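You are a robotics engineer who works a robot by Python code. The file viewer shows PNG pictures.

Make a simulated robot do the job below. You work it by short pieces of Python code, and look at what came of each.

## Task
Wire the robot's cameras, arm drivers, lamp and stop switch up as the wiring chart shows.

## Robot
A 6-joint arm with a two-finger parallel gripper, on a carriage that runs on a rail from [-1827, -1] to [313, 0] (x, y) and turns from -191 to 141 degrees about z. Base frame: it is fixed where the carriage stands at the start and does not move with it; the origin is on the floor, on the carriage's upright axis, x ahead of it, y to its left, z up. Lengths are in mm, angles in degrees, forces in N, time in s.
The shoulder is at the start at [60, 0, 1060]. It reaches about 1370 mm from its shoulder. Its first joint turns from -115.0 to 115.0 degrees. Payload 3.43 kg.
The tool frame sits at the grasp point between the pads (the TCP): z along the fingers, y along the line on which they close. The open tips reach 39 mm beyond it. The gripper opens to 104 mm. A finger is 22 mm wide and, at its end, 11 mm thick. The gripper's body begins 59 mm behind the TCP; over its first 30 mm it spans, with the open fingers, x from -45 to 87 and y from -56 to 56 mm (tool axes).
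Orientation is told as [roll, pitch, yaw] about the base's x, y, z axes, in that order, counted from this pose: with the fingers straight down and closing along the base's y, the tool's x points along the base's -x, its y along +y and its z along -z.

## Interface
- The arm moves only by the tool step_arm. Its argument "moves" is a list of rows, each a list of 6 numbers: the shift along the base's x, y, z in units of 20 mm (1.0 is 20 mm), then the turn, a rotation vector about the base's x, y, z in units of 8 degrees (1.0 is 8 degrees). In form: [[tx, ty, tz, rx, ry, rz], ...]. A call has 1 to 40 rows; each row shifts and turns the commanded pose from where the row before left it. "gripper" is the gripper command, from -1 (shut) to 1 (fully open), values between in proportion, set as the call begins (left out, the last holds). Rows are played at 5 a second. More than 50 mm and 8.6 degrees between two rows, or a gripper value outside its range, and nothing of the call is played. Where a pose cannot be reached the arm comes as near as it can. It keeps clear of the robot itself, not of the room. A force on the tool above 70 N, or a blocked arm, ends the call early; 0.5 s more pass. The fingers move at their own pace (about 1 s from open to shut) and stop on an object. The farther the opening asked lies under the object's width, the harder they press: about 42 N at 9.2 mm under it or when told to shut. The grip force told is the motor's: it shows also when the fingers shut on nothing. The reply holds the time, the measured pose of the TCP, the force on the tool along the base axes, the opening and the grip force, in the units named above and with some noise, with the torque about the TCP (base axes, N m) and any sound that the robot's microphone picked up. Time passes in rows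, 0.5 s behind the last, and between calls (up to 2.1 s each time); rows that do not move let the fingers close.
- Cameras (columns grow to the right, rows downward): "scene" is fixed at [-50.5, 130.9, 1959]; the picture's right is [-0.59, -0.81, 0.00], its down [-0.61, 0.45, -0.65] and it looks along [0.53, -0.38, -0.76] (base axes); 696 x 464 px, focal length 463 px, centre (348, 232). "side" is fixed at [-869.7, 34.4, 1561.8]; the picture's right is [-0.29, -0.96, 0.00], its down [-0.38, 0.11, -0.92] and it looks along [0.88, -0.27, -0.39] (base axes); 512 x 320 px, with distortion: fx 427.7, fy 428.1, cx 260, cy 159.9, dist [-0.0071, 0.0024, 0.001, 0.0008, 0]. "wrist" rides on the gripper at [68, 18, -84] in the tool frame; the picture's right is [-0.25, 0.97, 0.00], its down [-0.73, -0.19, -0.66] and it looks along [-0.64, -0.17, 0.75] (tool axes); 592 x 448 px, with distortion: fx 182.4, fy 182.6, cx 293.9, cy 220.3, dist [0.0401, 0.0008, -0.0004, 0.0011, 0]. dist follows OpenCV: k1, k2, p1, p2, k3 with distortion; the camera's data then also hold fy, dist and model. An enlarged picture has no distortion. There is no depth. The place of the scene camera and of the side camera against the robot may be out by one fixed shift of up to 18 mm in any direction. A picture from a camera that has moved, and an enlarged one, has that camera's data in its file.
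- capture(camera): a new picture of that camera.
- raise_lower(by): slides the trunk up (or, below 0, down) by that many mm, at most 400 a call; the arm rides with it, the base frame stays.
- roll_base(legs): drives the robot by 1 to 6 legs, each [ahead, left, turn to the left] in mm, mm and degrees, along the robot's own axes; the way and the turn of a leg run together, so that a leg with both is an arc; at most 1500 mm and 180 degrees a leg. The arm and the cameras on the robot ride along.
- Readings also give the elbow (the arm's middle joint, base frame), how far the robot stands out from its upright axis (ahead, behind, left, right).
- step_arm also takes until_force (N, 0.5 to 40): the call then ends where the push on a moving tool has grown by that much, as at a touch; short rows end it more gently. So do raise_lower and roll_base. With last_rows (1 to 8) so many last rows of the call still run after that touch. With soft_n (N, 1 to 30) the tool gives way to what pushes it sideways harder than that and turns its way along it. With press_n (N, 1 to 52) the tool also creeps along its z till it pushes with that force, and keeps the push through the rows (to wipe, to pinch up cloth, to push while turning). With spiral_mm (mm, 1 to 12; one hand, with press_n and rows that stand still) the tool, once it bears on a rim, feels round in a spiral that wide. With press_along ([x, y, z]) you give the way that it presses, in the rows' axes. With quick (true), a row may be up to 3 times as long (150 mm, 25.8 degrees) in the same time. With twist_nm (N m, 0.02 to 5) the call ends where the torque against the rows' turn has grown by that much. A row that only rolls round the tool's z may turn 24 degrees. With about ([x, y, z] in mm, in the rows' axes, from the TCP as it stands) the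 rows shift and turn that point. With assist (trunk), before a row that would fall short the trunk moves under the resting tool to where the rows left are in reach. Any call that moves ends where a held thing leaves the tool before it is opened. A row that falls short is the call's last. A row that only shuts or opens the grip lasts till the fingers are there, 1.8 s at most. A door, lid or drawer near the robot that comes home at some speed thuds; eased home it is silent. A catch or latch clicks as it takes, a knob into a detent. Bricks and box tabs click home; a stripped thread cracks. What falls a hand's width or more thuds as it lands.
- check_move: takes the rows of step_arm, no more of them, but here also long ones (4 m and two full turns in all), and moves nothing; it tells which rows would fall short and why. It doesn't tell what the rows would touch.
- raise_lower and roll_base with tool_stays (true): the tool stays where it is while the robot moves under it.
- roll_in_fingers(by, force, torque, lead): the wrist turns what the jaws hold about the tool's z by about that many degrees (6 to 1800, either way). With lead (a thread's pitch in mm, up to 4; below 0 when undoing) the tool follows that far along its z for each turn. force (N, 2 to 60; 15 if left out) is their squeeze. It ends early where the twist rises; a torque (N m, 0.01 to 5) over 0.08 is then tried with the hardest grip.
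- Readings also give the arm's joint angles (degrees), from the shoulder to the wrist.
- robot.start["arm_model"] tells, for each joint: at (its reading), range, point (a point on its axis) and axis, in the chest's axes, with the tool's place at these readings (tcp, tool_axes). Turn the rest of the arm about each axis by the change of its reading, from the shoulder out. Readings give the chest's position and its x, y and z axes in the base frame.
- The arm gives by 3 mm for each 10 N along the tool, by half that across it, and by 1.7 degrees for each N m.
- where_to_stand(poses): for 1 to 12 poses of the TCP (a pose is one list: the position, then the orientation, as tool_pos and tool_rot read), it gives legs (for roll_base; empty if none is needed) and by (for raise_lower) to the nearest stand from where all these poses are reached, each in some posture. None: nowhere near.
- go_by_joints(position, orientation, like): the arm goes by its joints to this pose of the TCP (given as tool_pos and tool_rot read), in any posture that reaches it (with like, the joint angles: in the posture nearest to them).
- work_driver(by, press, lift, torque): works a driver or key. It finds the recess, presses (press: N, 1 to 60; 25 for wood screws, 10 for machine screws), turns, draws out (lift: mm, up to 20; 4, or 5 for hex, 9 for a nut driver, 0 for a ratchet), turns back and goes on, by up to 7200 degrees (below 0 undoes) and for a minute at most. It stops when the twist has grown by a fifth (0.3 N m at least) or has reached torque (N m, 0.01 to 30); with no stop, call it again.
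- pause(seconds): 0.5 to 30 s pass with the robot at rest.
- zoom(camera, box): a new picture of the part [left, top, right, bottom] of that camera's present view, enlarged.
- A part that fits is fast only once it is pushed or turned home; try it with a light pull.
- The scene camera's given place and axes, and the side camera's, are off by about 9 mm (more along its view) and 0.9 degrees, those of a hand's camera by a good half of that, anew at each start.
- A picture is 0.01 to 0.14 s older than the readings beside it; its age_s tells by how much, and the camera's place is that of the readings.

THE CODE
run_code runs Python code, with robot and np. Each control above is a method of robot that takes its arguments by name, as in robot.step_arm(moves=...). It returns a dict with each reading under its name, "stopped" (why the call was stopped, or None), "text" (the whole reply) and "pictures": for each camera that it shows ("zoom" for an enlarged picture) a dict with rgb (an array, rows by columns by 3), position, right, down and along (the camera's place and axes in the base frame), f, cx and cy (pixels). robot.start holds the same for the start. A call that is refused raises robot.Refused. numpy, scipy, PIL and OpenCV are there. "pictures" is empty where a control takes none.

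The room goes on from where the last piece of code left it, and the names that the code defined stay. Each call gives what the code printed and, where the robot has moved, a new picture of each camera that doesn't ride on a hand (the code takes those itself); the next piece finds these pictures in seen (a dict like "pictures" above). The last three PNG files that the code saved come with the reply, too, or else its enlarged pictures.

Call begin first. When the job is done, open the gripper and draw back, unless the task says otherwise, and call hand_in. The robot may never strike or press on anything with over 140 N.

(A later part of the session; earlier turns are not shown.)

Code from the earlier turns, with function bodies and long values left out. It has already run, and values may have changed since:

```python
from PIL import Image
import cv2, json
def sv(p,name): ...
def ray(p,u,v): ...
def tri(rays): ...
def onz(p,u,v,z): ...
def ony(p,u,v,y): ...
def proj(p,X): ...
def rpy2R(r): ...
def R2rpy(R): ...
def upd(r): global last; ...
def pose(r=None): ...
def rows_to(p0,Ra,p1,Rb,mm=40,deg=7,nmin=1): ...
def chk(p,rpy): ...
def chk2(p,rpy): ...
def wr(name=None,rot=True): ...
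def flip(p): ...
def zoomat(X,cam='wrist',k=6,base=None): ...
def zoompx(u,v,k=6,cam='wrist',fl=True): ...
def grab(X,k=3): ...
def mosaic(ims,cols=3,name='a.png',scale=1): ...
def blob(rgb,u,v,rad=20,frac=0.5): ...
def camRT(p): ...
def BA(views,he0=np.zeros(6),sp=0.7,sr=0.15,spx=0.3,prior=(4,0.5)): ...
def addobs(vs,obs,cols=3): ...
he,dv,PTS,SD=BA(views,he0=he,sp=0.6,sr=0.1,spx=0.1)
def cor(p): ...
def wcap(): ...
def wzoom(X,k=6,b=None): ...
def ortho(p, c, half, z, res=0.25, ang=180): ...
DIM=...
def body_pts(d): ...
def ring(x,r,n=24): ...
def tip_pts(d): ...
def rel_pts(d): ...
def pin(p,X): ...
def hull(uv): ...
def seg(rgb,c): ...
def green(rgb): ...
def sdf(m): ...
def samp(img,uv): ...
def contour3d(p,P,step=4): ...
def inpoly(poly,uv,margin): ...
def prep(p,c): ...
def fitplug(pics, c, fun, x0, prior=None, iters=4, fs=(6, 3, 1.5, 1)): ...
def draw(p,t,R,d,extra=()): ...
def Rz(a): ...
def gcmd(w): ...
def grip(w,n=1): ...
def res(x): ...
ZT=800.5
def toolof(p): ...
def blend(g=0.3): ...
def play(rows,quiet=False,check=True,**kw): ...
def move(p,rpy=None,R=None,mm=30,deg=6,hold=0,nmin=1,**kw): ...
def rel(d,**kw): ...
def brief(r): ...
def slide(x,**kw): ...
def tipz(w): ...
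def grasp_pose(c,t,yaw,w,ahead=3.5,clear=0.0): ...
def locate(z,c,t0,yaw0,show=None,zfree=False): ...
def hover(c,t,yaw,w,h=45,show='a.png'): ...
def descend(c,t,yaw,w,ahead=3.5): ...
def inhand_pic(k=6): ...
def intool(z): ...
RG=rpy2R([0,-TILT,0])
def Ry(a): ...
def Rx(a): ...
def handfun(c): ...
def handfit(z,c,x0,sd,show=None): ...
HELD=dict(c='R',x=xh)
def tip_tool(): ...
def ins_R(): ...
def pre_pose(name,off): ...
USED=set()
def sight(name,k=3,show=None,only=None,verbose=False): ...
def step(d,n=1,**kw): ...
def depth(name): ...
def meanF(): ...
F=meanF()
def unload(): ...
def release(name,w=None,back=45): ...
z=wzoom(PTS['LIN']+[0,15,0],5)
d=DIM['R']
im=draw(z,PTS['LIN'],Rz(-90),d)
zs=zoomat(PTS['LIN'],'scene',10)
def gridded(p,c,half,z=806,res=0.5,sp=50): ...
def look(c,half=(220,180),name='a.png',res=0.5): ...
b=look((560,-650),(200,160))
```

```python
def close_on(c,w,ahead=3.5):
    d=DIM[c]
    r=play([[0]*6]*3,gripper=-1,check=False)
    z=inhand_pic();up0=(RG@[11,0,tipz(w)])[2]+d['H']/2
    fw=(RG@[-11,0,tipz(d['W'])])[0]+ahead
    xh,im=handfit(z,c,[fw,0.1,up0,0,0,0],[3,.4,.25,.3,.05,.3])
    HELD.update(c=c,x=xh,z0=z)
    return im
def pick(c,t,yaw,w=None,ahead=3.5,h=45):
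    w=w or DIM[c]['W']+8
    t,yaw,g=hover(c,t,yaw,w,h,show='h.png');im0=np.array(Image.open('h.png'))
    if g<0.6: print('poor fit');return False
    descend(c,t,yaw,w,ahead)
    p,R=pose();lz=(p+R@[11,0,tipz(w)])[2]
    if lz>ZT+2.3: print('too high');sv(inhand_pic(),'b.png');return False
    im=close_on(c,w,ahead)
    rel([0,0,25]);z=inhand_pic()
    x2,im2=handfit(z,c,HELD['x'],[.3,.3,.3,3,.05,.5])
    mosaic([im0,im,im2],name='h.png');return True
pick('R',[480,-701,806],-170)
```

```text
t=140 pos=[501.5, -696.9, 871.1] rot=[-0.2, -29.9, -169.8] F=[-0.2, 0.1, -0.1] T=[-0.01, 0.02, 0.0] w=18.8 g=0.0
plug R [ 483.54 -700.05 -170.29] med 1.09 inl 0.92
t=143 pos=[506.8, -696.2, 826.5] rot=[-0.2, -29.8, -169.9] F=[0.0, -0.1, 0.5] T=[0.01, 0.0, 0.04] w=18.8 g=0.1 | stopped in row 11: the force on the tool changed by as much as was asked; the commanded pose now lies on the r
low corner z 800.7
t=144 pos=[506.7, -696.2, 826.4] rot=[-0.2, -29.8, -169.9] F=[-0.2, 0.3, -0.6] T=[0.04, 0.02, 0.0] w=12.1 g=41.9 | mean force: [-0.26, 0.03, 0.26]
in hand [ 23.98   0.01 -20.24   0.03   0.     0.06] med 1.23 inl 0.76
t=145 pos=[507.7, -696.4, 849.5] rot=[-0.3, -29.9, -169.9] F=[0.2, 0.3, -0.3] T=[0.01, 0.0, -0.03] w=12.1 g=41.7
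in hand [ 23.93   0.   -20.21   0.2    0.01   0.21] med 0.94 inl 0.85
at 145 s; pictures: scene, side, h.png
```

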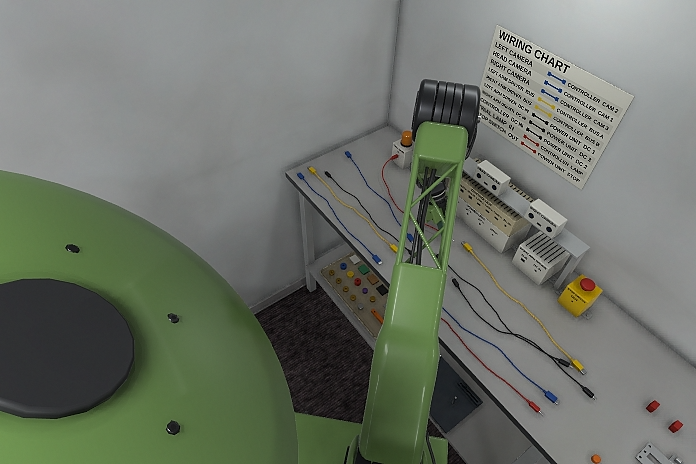

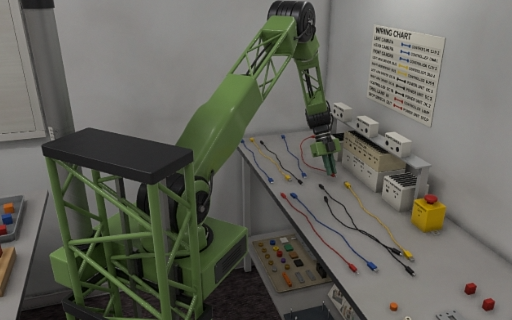

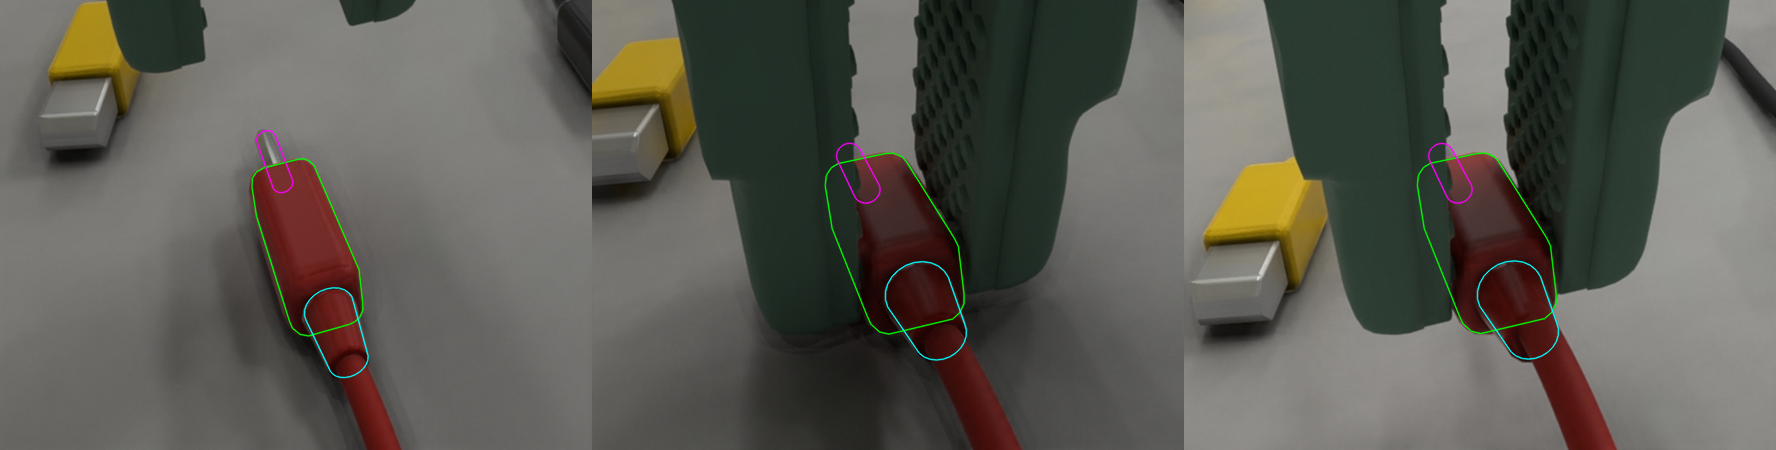

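```python
def approach(name,off=(7,8,-2),k=3):
    p,R=pre_pose(name,off);move(p,R=R,mm=15,hold=1)
    z=inhand_pic();x2,im2=handfit(z,HELD['c'],HELD['x'],[.3,.3,.3,3,.05,.5])
    e,n,im,R2=sight(name,k=k)
    mosaic([im,im2],cols=2,name='a.png');return e,n
move([560,-700,900],[0,-30,-150])
move([600,-720,935],[0,-30,-90])
e,n=approach('LAMP')
```

```text
t=146 pos=[562.5, -700.0, 900.8] rot=[0.5, -30.4, -150.6] F=[-0.2, 0.3, -0.4] T=[0.01, 0.02, -0.01] w=12.1 g=41.6
t=149 pos=[600.3, -720.1, 935.6] rot=[0.1, -30.0, -90.0] F=[-0.8, -0.4, -0.1] T=[0.0, 0.0, -0.03] w=12.1 g=42.1
t=150 pos=[610.0, -761.9, 933.5] rot=[0.0, -30.0, -90.1] F=[0.1, 0.8, -0.1] T=[-0.04, 0.01, 0.01] w=12.1 g=41.7
in hand [ 23.96   0.06 -20.13  -0.09   0.01   0.01] med 0.86 inl 0.84
sight ['BUSB', 'DC1', 'DC2', 'LAMP'] corr [-0.68 -0.21  0.39  0.12  0.02 -0.08] res 0.18
 tip-socket [ 7.53  8.57 -1.51] cmd tip [ 6.97  8.73 -1.94] rpy [ -0.04 -29.76 -90.14]
at 150 s; pictures: scene, side, a.png
```

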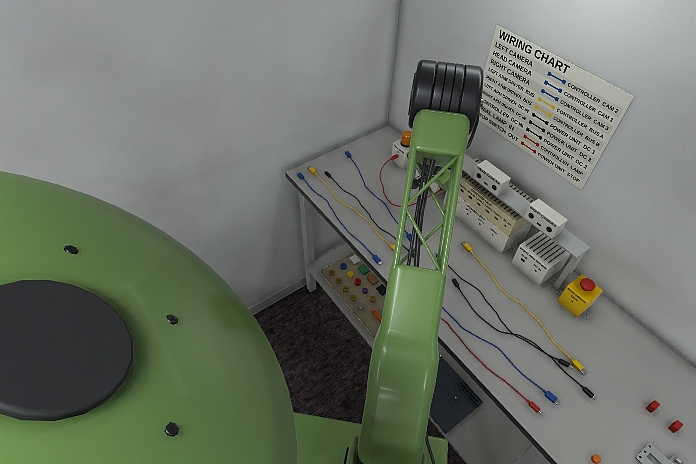

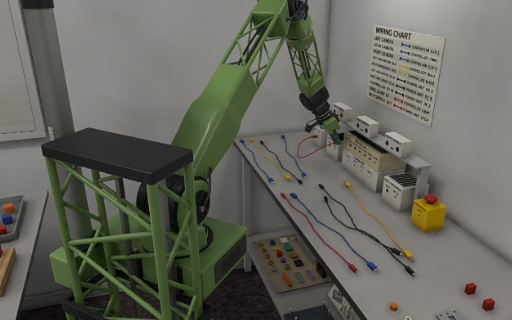

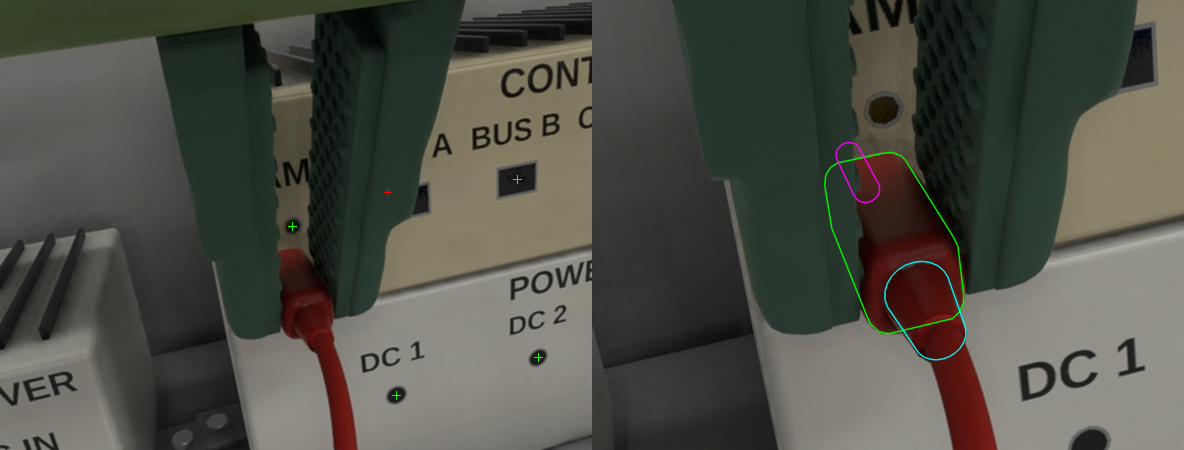

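```python
def align(name,e,gap=3,k=3,tol=0.3):
    for i in range(3):
        step([-e[0],gap-e[1],-e[2]],quiet=True)
        e2,n,im,R2=sight(name,k=k)
        if n<2: break
        e=e2
        if abs(e[0])<tol and abs(e[2])<tol: break
    return im
def push(name,fmax=17,gap=3):
    Lt=DIM[HELD['c']]['Lt'];snap=False
    n=int((gap+Lt+3)/0.6)
    r=step([0,-0.6*n,0],n=n,until_force=6);dp=depth(name);print(' first stop',dp);snap|='heard' in r['text']
    if dp[1]>-1.8 and not snap: print('NOT IN');return False
    for i in range(14):
        r=step([0,-2,0],n=3,until_force=20,quiet=True);dp=depth(name)
        h=[l for l in r['text'].split('\n') if 'heard' in l];snap|=bool(h)
        print('  ',r['ft_force'],dp,h)
        if r['stopped'] or r['ft_force'][1]>(fmax if snap else fmax+6): break
    return snap
im=align('LAMP',e)
ok=push('LAMP');print(ok)
z=inhand_pic();x2,im2=handfit(z,HELD['c'],HELD['x'],[.3,.3,.3,3,.05,.5])
e,n,im3,_=sight('LAMP')
mosaic([im,im2,im3],name='a.png')
```

```text
sight ['BUSB', 'DC1', 'DC2'] corr [ 0.47 -0.83 -0.62  0.   -0.05  0.04] res 0.04
 tip-socket [ 0.47  3.51 -0.08] cmd tip [-0.08  3.33 -0.29] rpy [ -0.04 -29.86 -90.02]
sight ['BUSB', 'DC1', 'DC2'] corr [-0.92 -0.37 -1.38  0.06  0.06 -0.01] res 0.07
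 tip-socket [-0.03  2.51 -0.26] cmd tip [-0.34  2.76 -0.36] rpy [ -0.12 -29.84 -90.07]
t=156 pos=[603.7, -779.7, 935.8] rot=[0.1, -30.0, -90.0] F=[1.4, 0.8, 0.1] T=[0.03, 0.0, 0.04] w=12.1 g=41.6 | stopped in row 19: the force on the tool changed by as much as was asked; the commanded pose now lies on the r
 first stop [ 0.72 -7.38  0.51]
   [2.6, 5.4, 2.5] [ 0.75 -7.38  0.41] []
   [2.6, 8.0, 2.6] [-0.61 -7.17  0.71] []
   [2.4, 6.9, 1.5] [ -1.08 -10.67   1.41] []
   [2.4, 7.5, 1.5] [  0.42 -11.57   0.81] ['heard: snap']
   [2.0, 13.1, 1.4] [ -0.38 -12.24   1.05] []
   [3.0, 20.4, 0.8] [ -0.45 -12.16   1.01] []
True
in hand [ 24.01   0.12 -20.03  -0.34   0.01  -0.01] med 1.11 inl 0.81
sight ['BUSB', 'DC1', 'DC2'] corr [ 0.16 -0.47  1.27 -0.03  0.04  0.05] res 0.07
 tip-socket [  0.18 -12.63   0.35] cmd tip [  0.72 -19.38   0.51] rpy [ -0.08 -29.45 -89.94]
at 161 s; pictures: scene, side, a.png
```

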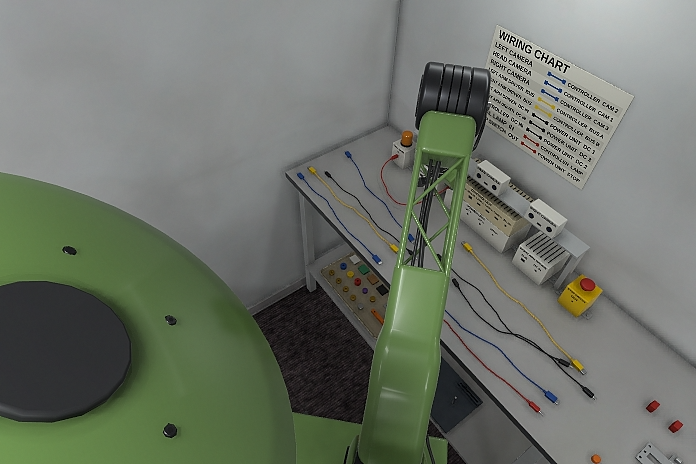

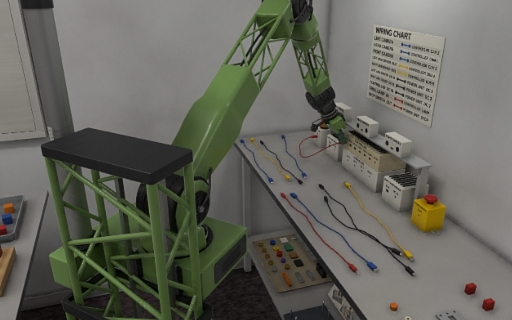

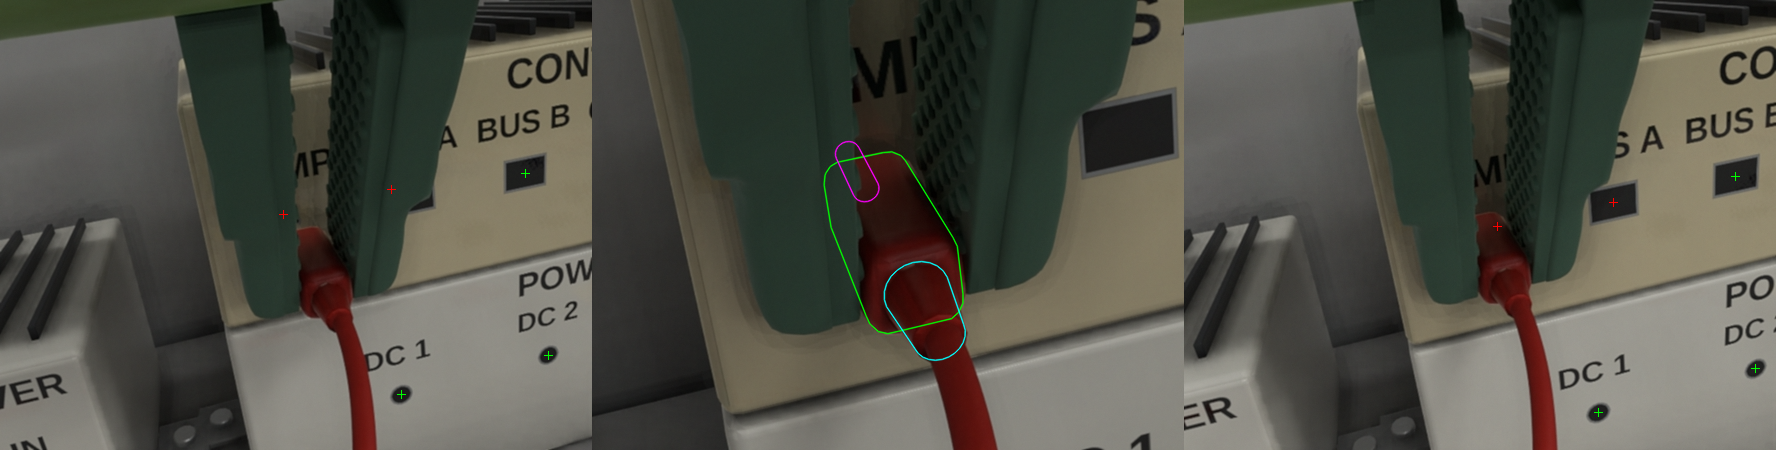

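```python
def tug(name):
    d0=depth(name)[1]
    for i in range(7):
        F=meanF()
        if F[1]<-2.2: break
        step([0,min(4,max(0.7,(F[1]+3)*0.27)),0],n=2,quiet=True)
    d1=depth(name)[1];print('pull %.1f N, moved %.1f'%(F[1],d1-d0))
    step([0,-3.5,0],n=3,quiet=True);print('reseat',meanF(),depth(name))
    return F[1]<-2.2
def finish(name,back=45):
    ok=tug(name)
    if not ok: print('PULL TEST FAILED');return False
    release(name,back=back)
    z=wzoom(PTS[name]+[0,15,0],4);sv(draw(z,PTS[name],Rz(-90),DIM[HELD['c']]),'f.png');return True
finish('LAMP')
move([700,-620,1050],[0,0,-90])
b=look((720,-630),(330,200),res=0.7)
```

```text
pull -6.0 N, moved -0.1
reseat [3.28 4.32 2.08] [ -0.42 -12.14   1.04]
F [1.31 0.41 0.02]
t=174 pos=[601.9, -762.0, 974.0] rot=[0.1, -29.8, -90.0] F=[0.4, -0.5, -0.1] T=[0.02, -0.02, -0.04] w=18.6 g=0.1
t=176 pos=[699.8, -619.1, 1052.1] rot=[-0.1, -0.3, -90.2] F=[-0.6, -0.4, -0.1] T=[0.0, 0.0, 0.02] w=18.6 g=0.1
at 176 s; pictures: scene, side, f.png, a.png
```

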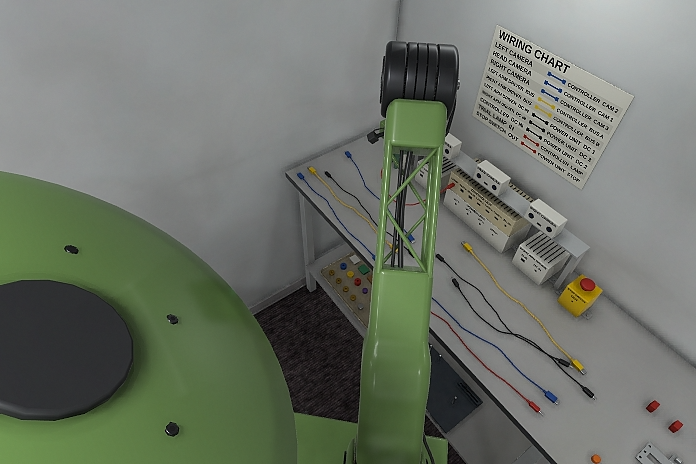

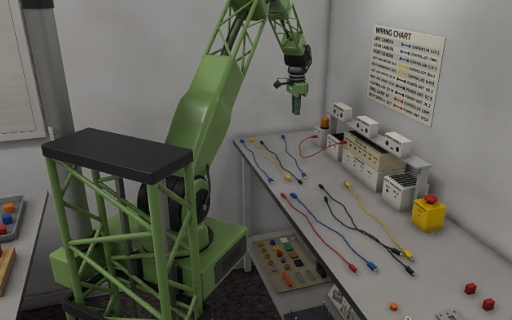

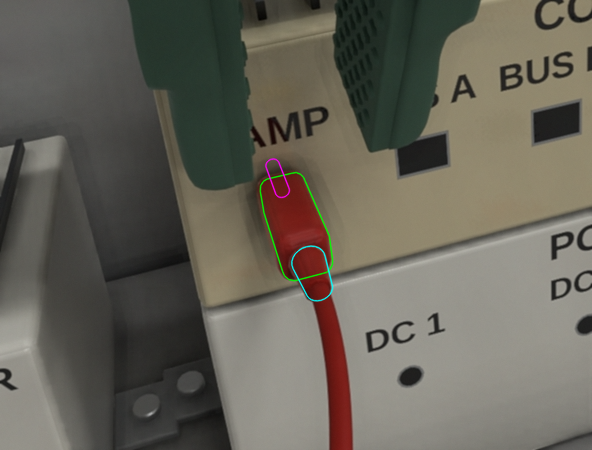

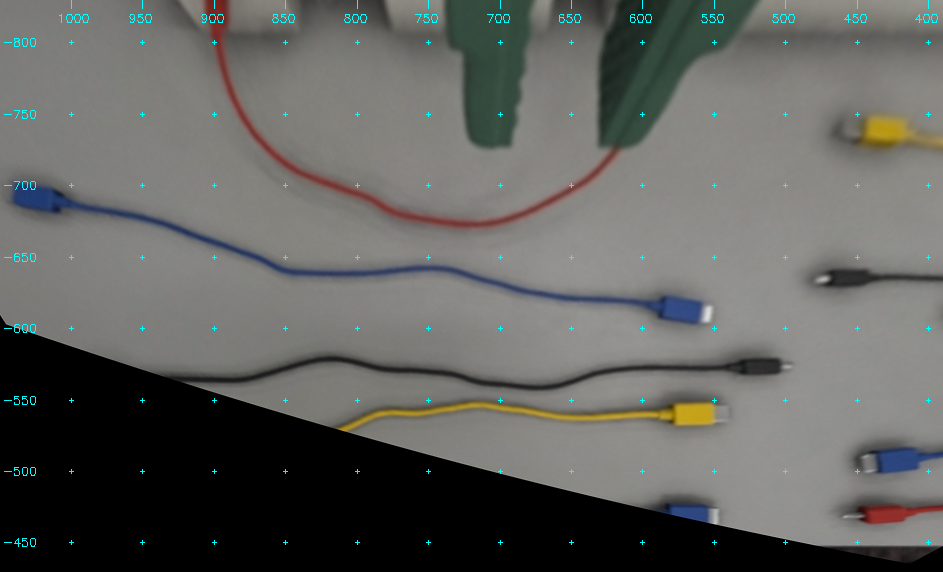

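```python
def tug(name):
    d0=depth(name)[1]
    for i in range(10):
        F=meanF()
        if F[1]<-1.8: break
        step([0,min(4,max(0.6,F[1]*0.25)),0],n=1,quiet=True)
    d1=depth(name)[1];print('pull %.1f N, moved %.1f'%(F[1],d1-d0))
    step([0,-3,0],n=3,quiet=True);print('reseat',meanF(),depth(name))
    return F[1]<-1.8
move([560,-580,940],[0,-30,-178])
pick('K',[506.4,-573.8,806],181.3)
```

```text
t=180 pos=[561.0, -579.2, 939.3] rot=[0.2, -30.0, -178.5] F=[-0.2, -0.1, -0.2] T=[0.0, 0.0, 0.0] w=18.6 g=0.1
t=181 pos=[530.9, -573.3, 871.6] rot=[0.1, -30.2, -178.9] F=[-0.5, -0.5, 0.5] T=[0.01, 0.02, 0.02] w=18.6 g=0.1
plug K [ 508.77 -575.19  180.81] med 1.44 inl 0.58
poor fit
at 181 s; pictures: scene, side, h.png
```

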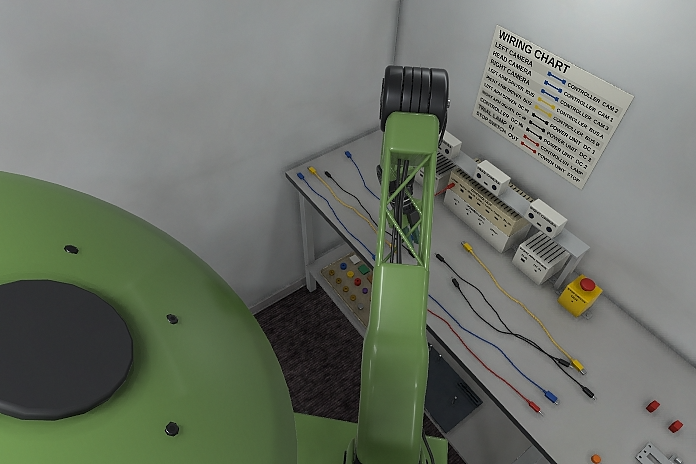

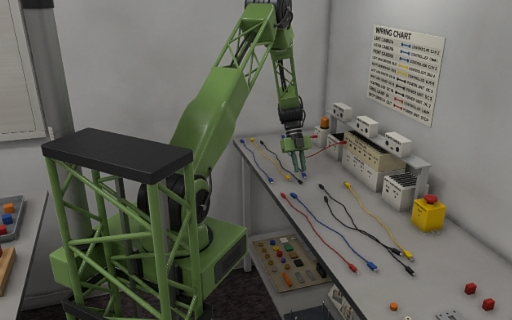

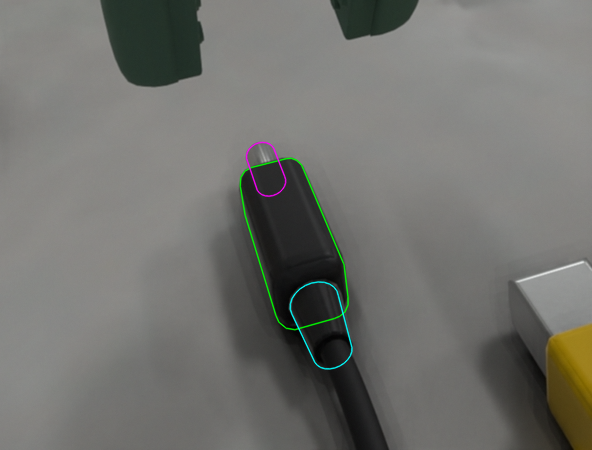

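```python
def grab_it(c,t,yaw,w=None,ahead=3.5,lift=25):
    w=w or DIM[c]['W']+8
    descend(c,t,yaw,w,ahead)
    p,R=pose();lz=(p+R@[11,0,tipz(w)])[2]
    if lz>ZT+2.3: print('too high');sv(inhand_pic(),'b.png');return None
    im=close_on(c,w,ahead)
    rel([0,0,lift]);z=inhand_pic()
    x2,im2=handfit(z,c,HELD['x'],[.3,.3,.3,3,.05,.5]);HELD['z1']=z
    return [im,im2]
def pick(c,t,yaw,w=None,ahead=3.5,h=45,gate=0.5):
    w=w or DIM[c]['W']+8
    t,yaw,g=hover(c,t,yaw,w,h,show='h.png');im0=np.array(Image.open('h.png'))
    HELD['t']=t;HELD['yaw']=yaw
    if g<gate: print('poor fit');return False
    ims=grab_it(c,t,yaw,w,ahead)
    if ims is None: return False
    mosaic([im0]+ims,name='h.png');return True
ims=grab_it('K',[508.3,-574.8,806],180.9)
mosaic(ims+[(HELD['z1']['rgb'].astype(float)*2.2).clip(0,255).astype(np.uint8)],name='h.png')
```

```text
t=185 pos=[532.8, -575.2, 825.9] rot=[-0.3, -29.8, -179.0] F=[-0.5, 0.3, -0.2] T=[0.0, -0.01, -0.01] w=18.6 g=0.1 | stopped in row 12: the force on the tool changed by as much as was asked; the commanded pose now lies on the r
low corner z 800.1
t=186 pos=[535.4, -574.6, 826.6] rot=[-0.3, -29.8, -179.0] F=[0.1, -1.3, -0.1] T=[0.03, -0.02, -0.02] w=12.1 g=41.9 | mean force: [0.27, 0.05, -0.18]
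in hand [ 26.57   0.76 -20.37   0.02  -0.     0.01] med 5.16 inl 0.24
t=186 pos=[532.9, -575.8, 851.6] rot=[-0.3, -29.8, -179.0] F=[0.6, -0.2, -0.6] T=[-0.01, 0.01, 0.04] w=12.1 g=41.6
in hand [ 26.5    0.23 -20.42   0.87   0.     0.01] med 0.90 inl 0.67
at 187 s; pictures: scene, side, h.png
```

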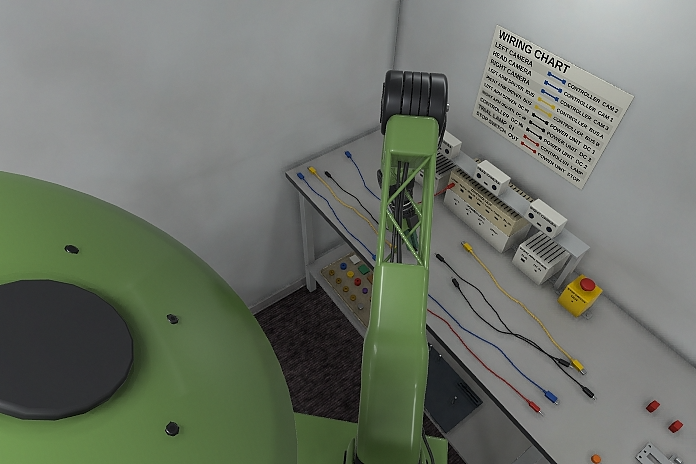

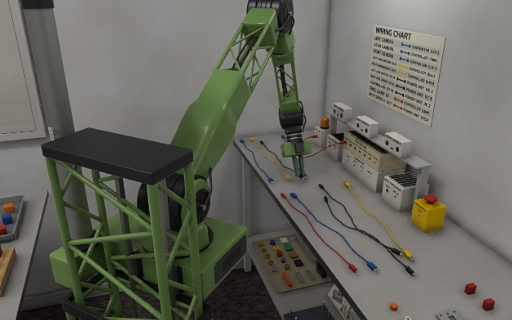

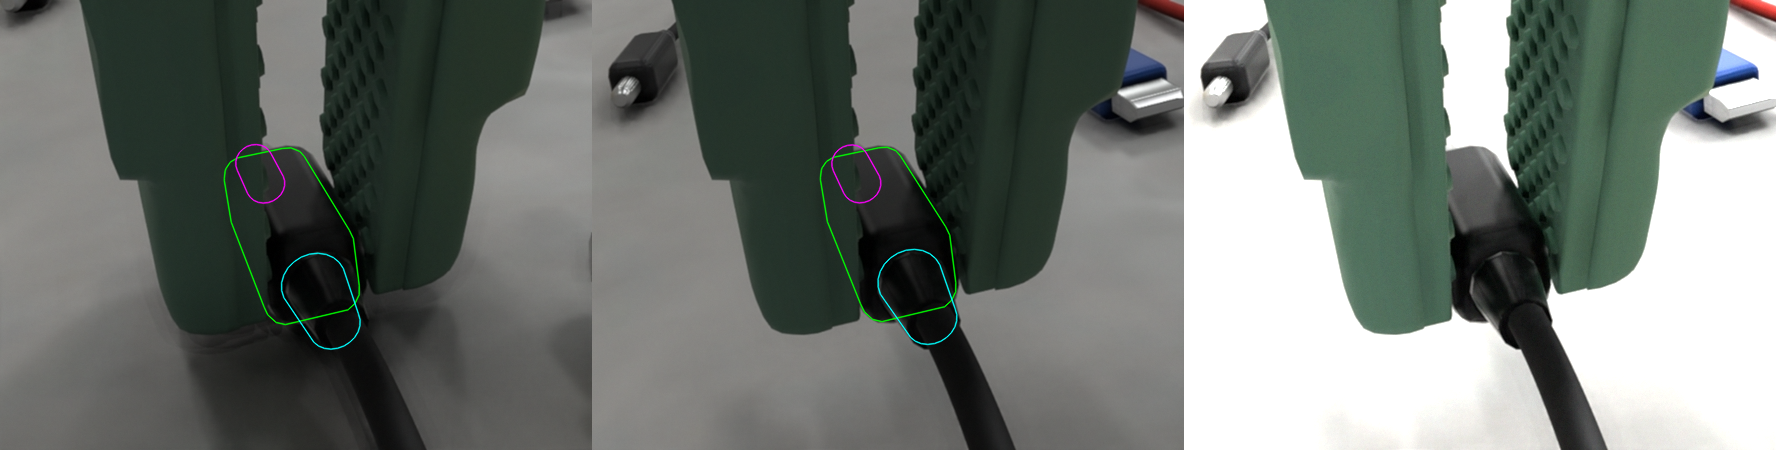

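```python
def refit(w=None,ahead=3.5,z=None):
    c=HELD['c'];d=DIM[c];w=w or d['W']+8
    up0=(RG@[11,0,tipz(w)])[2]+d['H']/2;fw=(RG@[-11,0,tipz(d['W'])])[0]+ahead
    x,im=handfit(z or HELD['z1'],c,[fw+0.5,0.05,up0,0,0,0],[3,.15,.25,.3,.05,.3]);HELD['x']=x;return im
def grab_it(c,t,yaw,w=None,ahead=3.5,lift=25):
    w=w or DIM[c]['W']+8
    descend(c,t,yaw,w,ahead)
    p,R=pose();lz=(p+R@[11,0,tipz(w)])[2]
    if lz>ZT+2.5: print('too high');sv(inhand_pic(),'b.png');return None
    r=play([[0]*6]*3,gripper=-1,check=False);HELD['c']=c
    z0=inhand_pic();HELD['z0']=z0
    rel([0,0,lift]);HELD['z1']=inhand_pic()
    im=refit(w,ahead)
    return [draw(intool(z0),*handfun(c)(HELD['x'])),im]
refit()
move([560,-600,880],[0,-30,-160])
move([580,-690,875],[0,-30,-90])
e,n=approach('DC1')
```

```text
in hand [ 26.64   0.06 -20.4    0.1    0.     0.01] med 1.44 inl 0.70
t=188 pos=[559.7, -599.7, 879.6] rot=[0.3, -30.2, -159.9] F=[-0.1, -0.9, -0.2] T=[0.03, -0.01, 0.0] w=12.1 g=41.6
t=191 pos=[579.4, -687.7, 874.2] rot=[0.2, -30.2, -90.2] F=[0.5, 0.2, -0.5] T=[-0.06, -0.03, -0.01] w=12.1 g=42.2
t=192 pos=[580.9, -766.7, 863.6] rot=[0.3, -30.3, -90.3] F=[0.0, -0.3, -0.4] T=[0.03, 0.04, 0.02] w=12.1 g=41.9
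in hand [ 26.63   0.11 -20.42   0.51   0.    -0.01] med 0.68 inl 0.78
sight ['DC1', 'DC2'] corr [-0.7  -0.95 -0.35  0.   -0.02 -0.01] res 0.06
 tip-socket [ 6.95  7.23 -2.03] cmd tip [ 6.71  7.8  -1.91] rpy [  0.38 -30.19 -90.4 ]
at 192 s; pictures: scene, side, a.png
```

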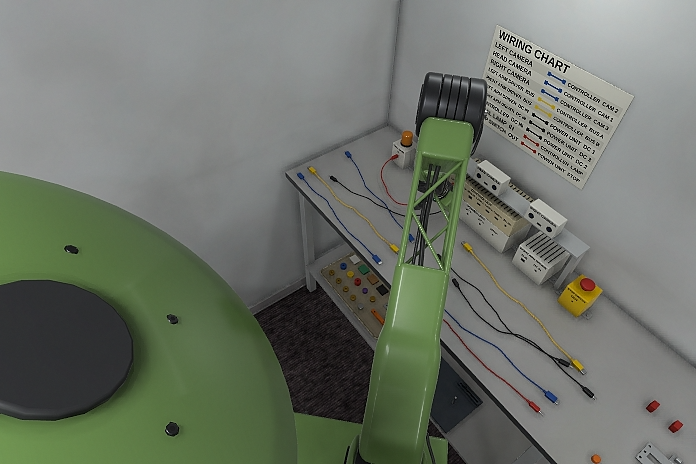

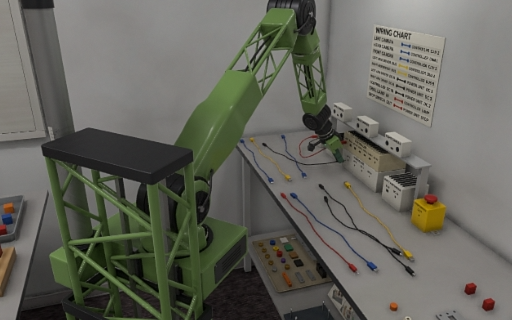

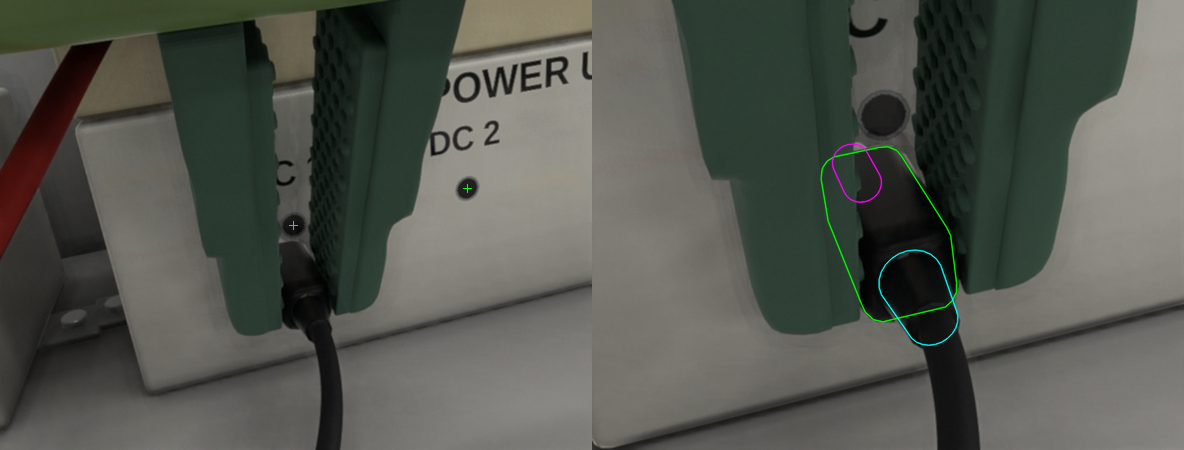

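```python
def insert(name,e,k=3):
    im=align(name,e,k=k)
    ok=push(name);print('snap',ok)
    z=inhand_pic();x2,im2=handfit(z,HELD['c'],HELD['x'],[.3,.3,.3,3,.05,.5])
    e,n,im3,_=sight(name,k=k)
    mosaic([im,im2,im3],name='a.png');return ok
ok=insert('DC1',e)
```

```text
sight ['DC2'] corr [-0.54  0.18  0.2  -0.01  0.03 -0.05] res 0.01
 tip-socket [-0.56  4.08  0.65] cmd tip [-0.23  3.24  0.08] rpy [  0.2  -30.18 -90.35]
t=196 pos=[574.7, -776.8, 866.5] rot=[0.3, -29.9, -90.1] F=[1.2, 0.1, -0.7] T=[0.04, -0.04, 0.04] w=12.1 g=42.2 | stopped in row 15: the force on the tool changed by as much as was asked; the commanded pose now lies on the r
 first stop [-0.05 -2.61  0.95]
   [-1.4, 4.1, 1.1] [-0.14 -2.58  0.98] []
   [0.7, 8.5, -0.8] [ 0.62 -2.51  0.25] []
   [0.9, 8.4, 0.1] [ 0.59 -5.71  0.35] []
   [0.8, 10.0, 0.3] [ 0.51 -6.64  1.01] ['heard: snap']
   [-0.4, 12.2, -0.1] [ 0.6  -8.57  0.89] []
   [-0.1, 18.9, -1.0] [ 0.66 -8.6   0.86] []
snap True
in hand [ 26.62  -0.08 -16.79  -9.53   0.     0.07] med 1.85 inl 0.50
sight ['DC2'] corr [-0.47  0.03  0.49 -0.04  0.04 -0.04] res 0.01
 tip-socket [ 0.64 -7.71  0.61] cmd tip [ -0.05 -14.61   0.95] rpy [ -0.15 -29.67 -89.95]
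at 202 s; pictures: scene, side, a.png
```

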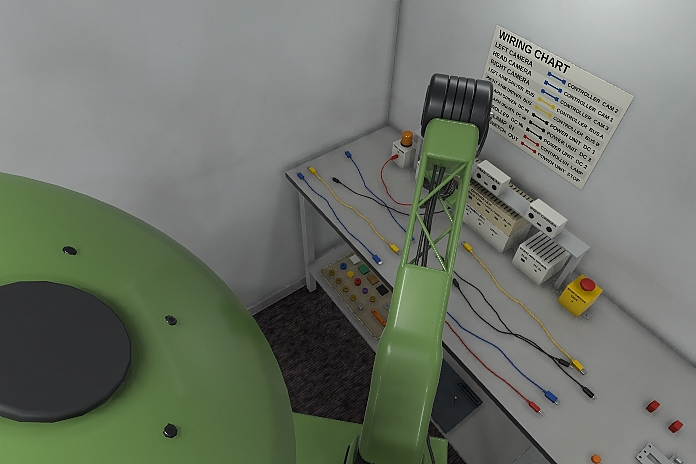

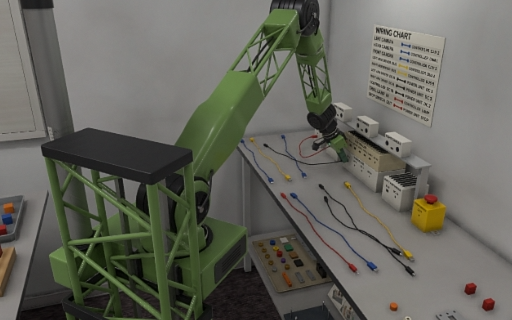

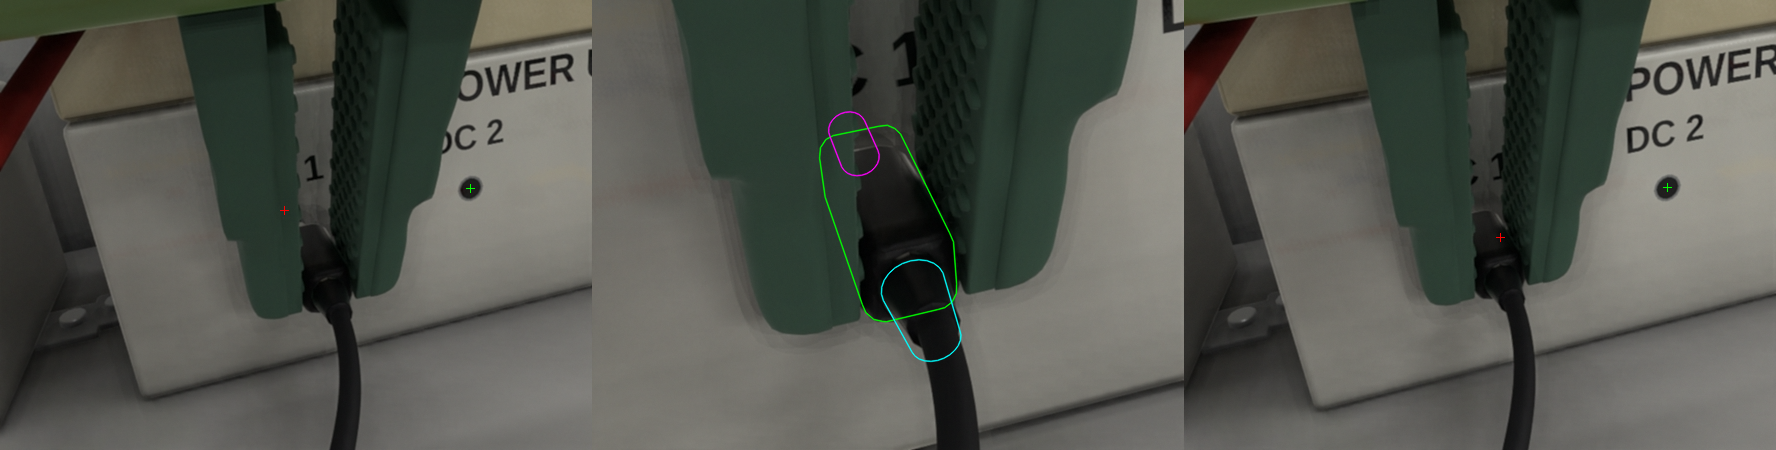

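```python
def finish(name,back=45,w=None):
    ok=tug(name)
    if not ok: print('PULL TEST FAILED');return False
    release(name,back=back,w=w)
    z=wzoom(PTS[name]+[0,15,0],4);sv(draw(z,PTS[name],Rz(-90),DIM[HELD['c']]),'f.png');return True
if finish('DC1'):
    rel([0,50,50])
    move([740,-560,1050],[0,10,-90],gripper=1)
    b=look((760,-620),(330,200),res=0.7)
```

```text
pull -2.2 N, moved 0.1
reseat [1.1  6.8  0.24] [ 0.75 -8.54  0.91]
F [ 0.69  0.2  -0.25]
t=215 pos=[576.9, -759.2, 904.9] rot=[0.0, -30.4, -90.0] F=[0.2, 0.3, -0.8] T=[-0.03, 0.01, -0.02] w=18.8 g=0.0
t=216 pos=[576.7, -709.4, 956.1] rot=[0.0, -30.4, -90.0] F=[0.3, 0.1, -0.2] T=[-0.01, -0.01, 0.01] w=18.8 g=0.1
t=218 pos=[739.5, -559.3, 1048.9] rot=[-0.1, 10.0, -90.0] F=[0.2, -0.9, 0.3] T=[0.03, -0.01, -0.01] w=104.0 g=0.0
at 218 s; pictures: scene, side, f.png, a.png
```

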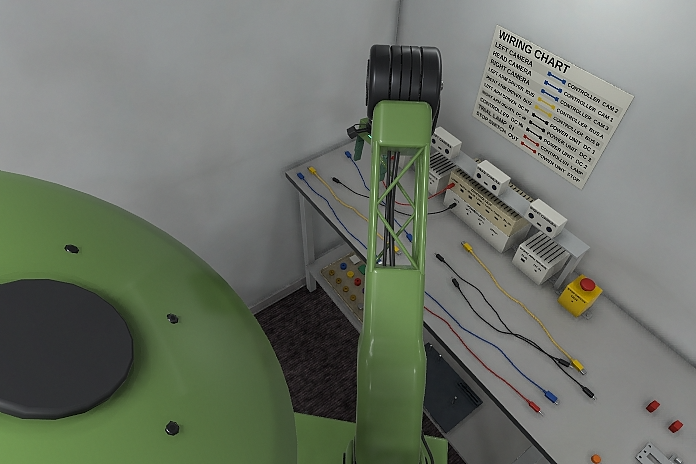

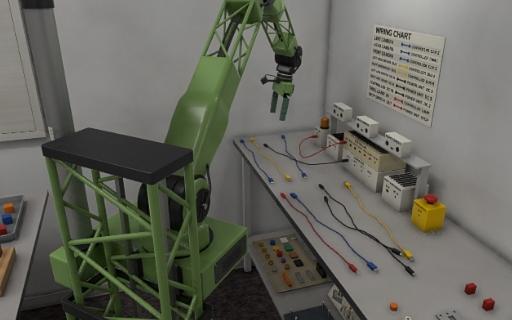

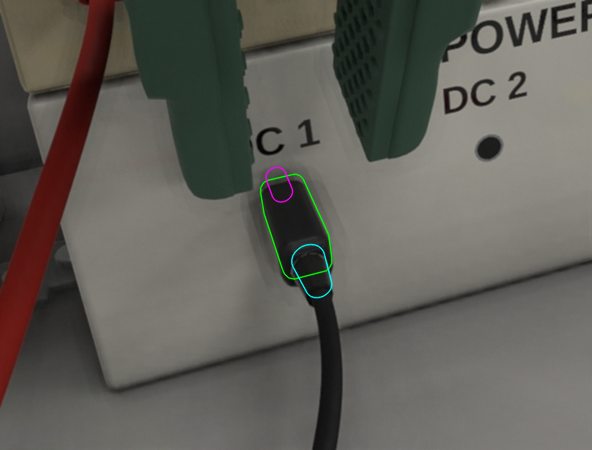

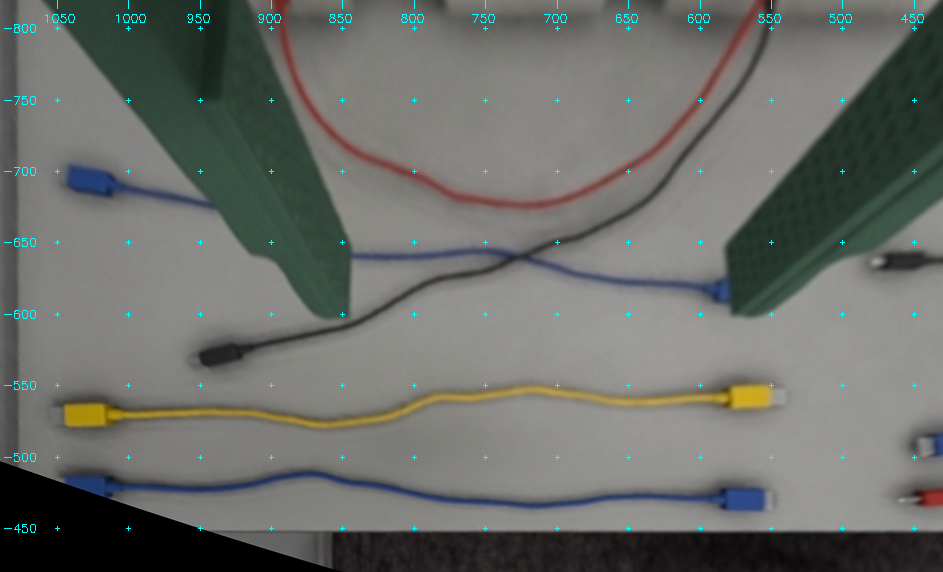

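```python
slide(-300)
move([380,-560,1050],[0,10,-90])
b=look((330,-630),(280,200),res=0.6,name='a.png')
move([130,-560,1050],[0,10,-90])
b=look((30,-660),(280,220),res=0.6,name='b.png')
z=wzoom([170,-610,803],5,b);sv(z,'c.png')
```

```text
t=220 pos=[443.3, -559.3, 1049.4] rot=[-0.1, 10.0, -90.0] F=[-0.1, -1.2, 0.5] T=[-0.02, 0.02, -0.02] w=104.0 g=0.0
[-300.0, -1.9, -45.3] [-298.6, -1.4, 1062.6]
t=221 pos=[379.6, -560.4, 1049.8] rot=[0.0, 10.0, -89.8] F=[0.0, -0.1, 0.0] T=[-0.01, 0.0, -0.03] w=104.0 g=0.0
t=224 pos=[129.3, -559.6, 1048.7] rot=[0.0, 10.0, -89.8] F=[0.9, 0.8, 0.0] T=[-0.01, 0.03, -0.05] w=104.0 g=0.0
at 224 s; pictures: scene, side, a.png, b.png, c.png
```

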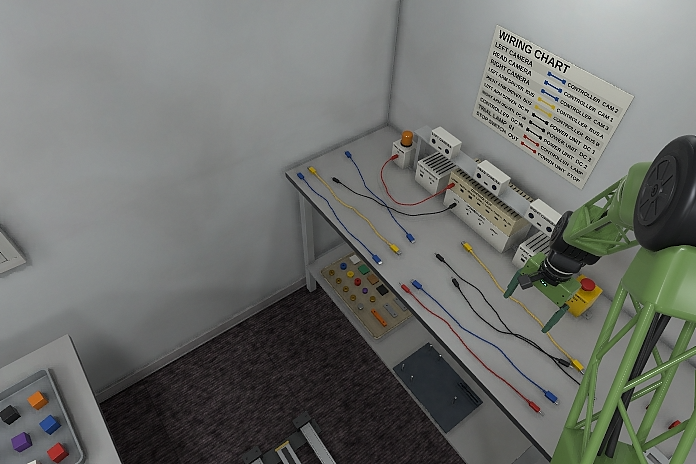

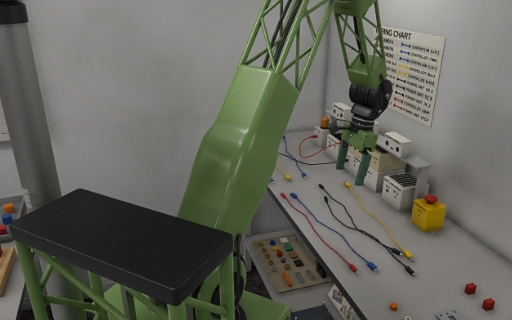

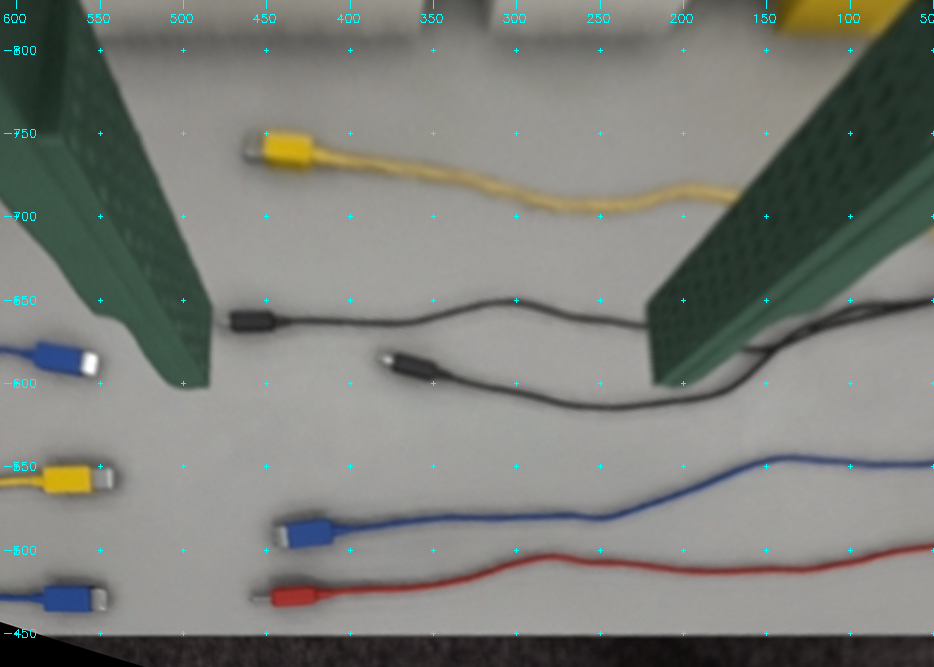

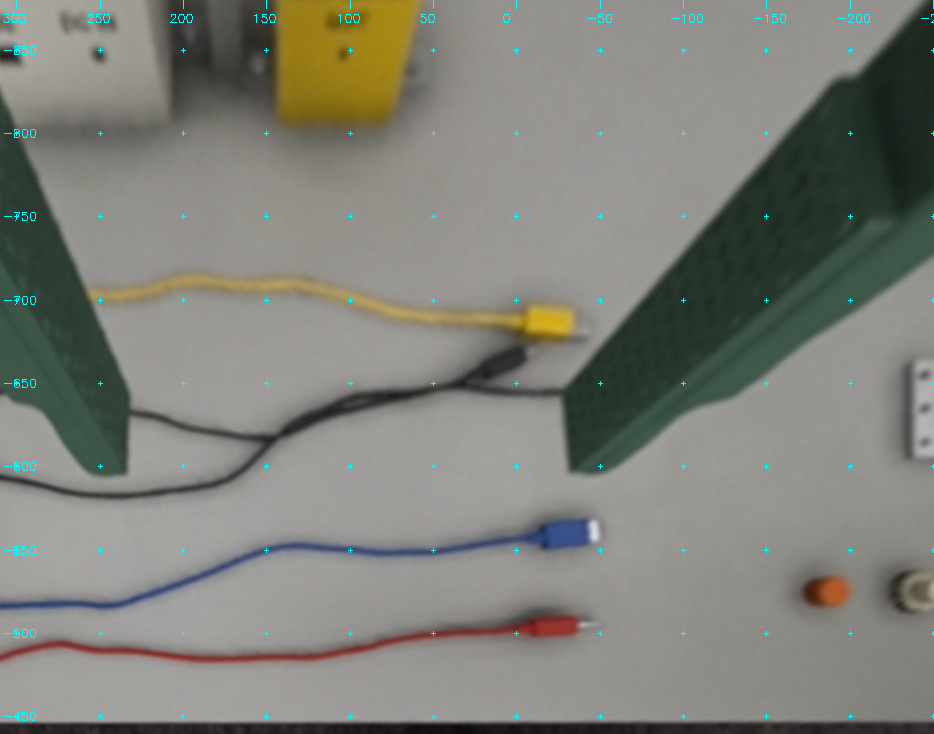

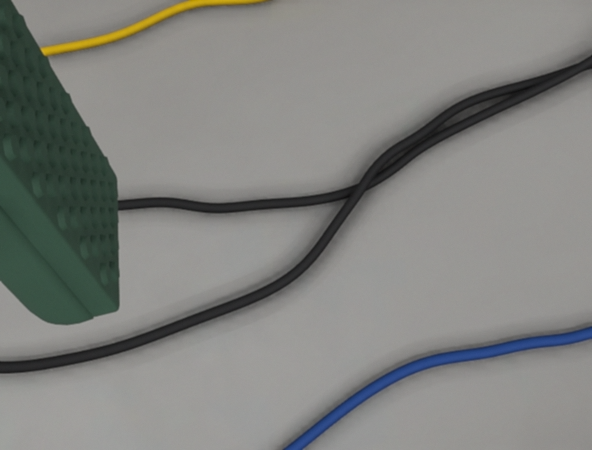

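```python
move([400,-620,950],[0,-25,0],gripper=gcmd(19))
ok=pick('K',[471,-637,806],0,gate=0.45)
```

```text
t=227 pos=[399.6, -619.8, 949.7] rot=[0.1, -24.8, -0.2] F=[-0.7, 0.7, 0.6] T=[-0.03, 0.04, 0.0] w=19.4 g=0.0
t=229 pos=[446.2, -638.5, 871.5] rot=[0.1, -29.9, 0.0] F=[0.7, 0.7, 0.1] T=[0.0, 0.02, -0.05] w=19.4 g=0.0
plug K [ 472.19 -635.36    1.16] med 0.91 inl 0.70
t=232 pos=[446.8, -636.9, 825.8] rot=[0.2, -29.9, 0.9] F=[-0.3, 0.1, 0.2] T=[0.0, 0.0, -0.01] w=19.4 g=0.3 | stopped in row 13: the force on the tool changed by as much as was asked; the commanded pose now lies on the r
low corner z 800.0
t=233 pos=[446.8, -636.9, 825.8] rot=[0.2, -29.9, 0.9] F=[-0.8, -0.8, -0.5] T=[0.0, 0.0, 0.02] w=12.2 g=42.1 | mean force: [-0.03, 0.1, -0.04]
t=234 pos=[447.6, -636.0, 850.0] rot=[0.2, -29.8, 0.9] F=[0.3, 0.1, -1.6] T=[0.0, 0.0, 0.0] w=12.2 g=41.8
in hand [ 24.13  -0.01 -20.32   0.09  -0.     0.03] med 0.79 inl 0.86
at 234 s; pictures: scene, side, h.png
```

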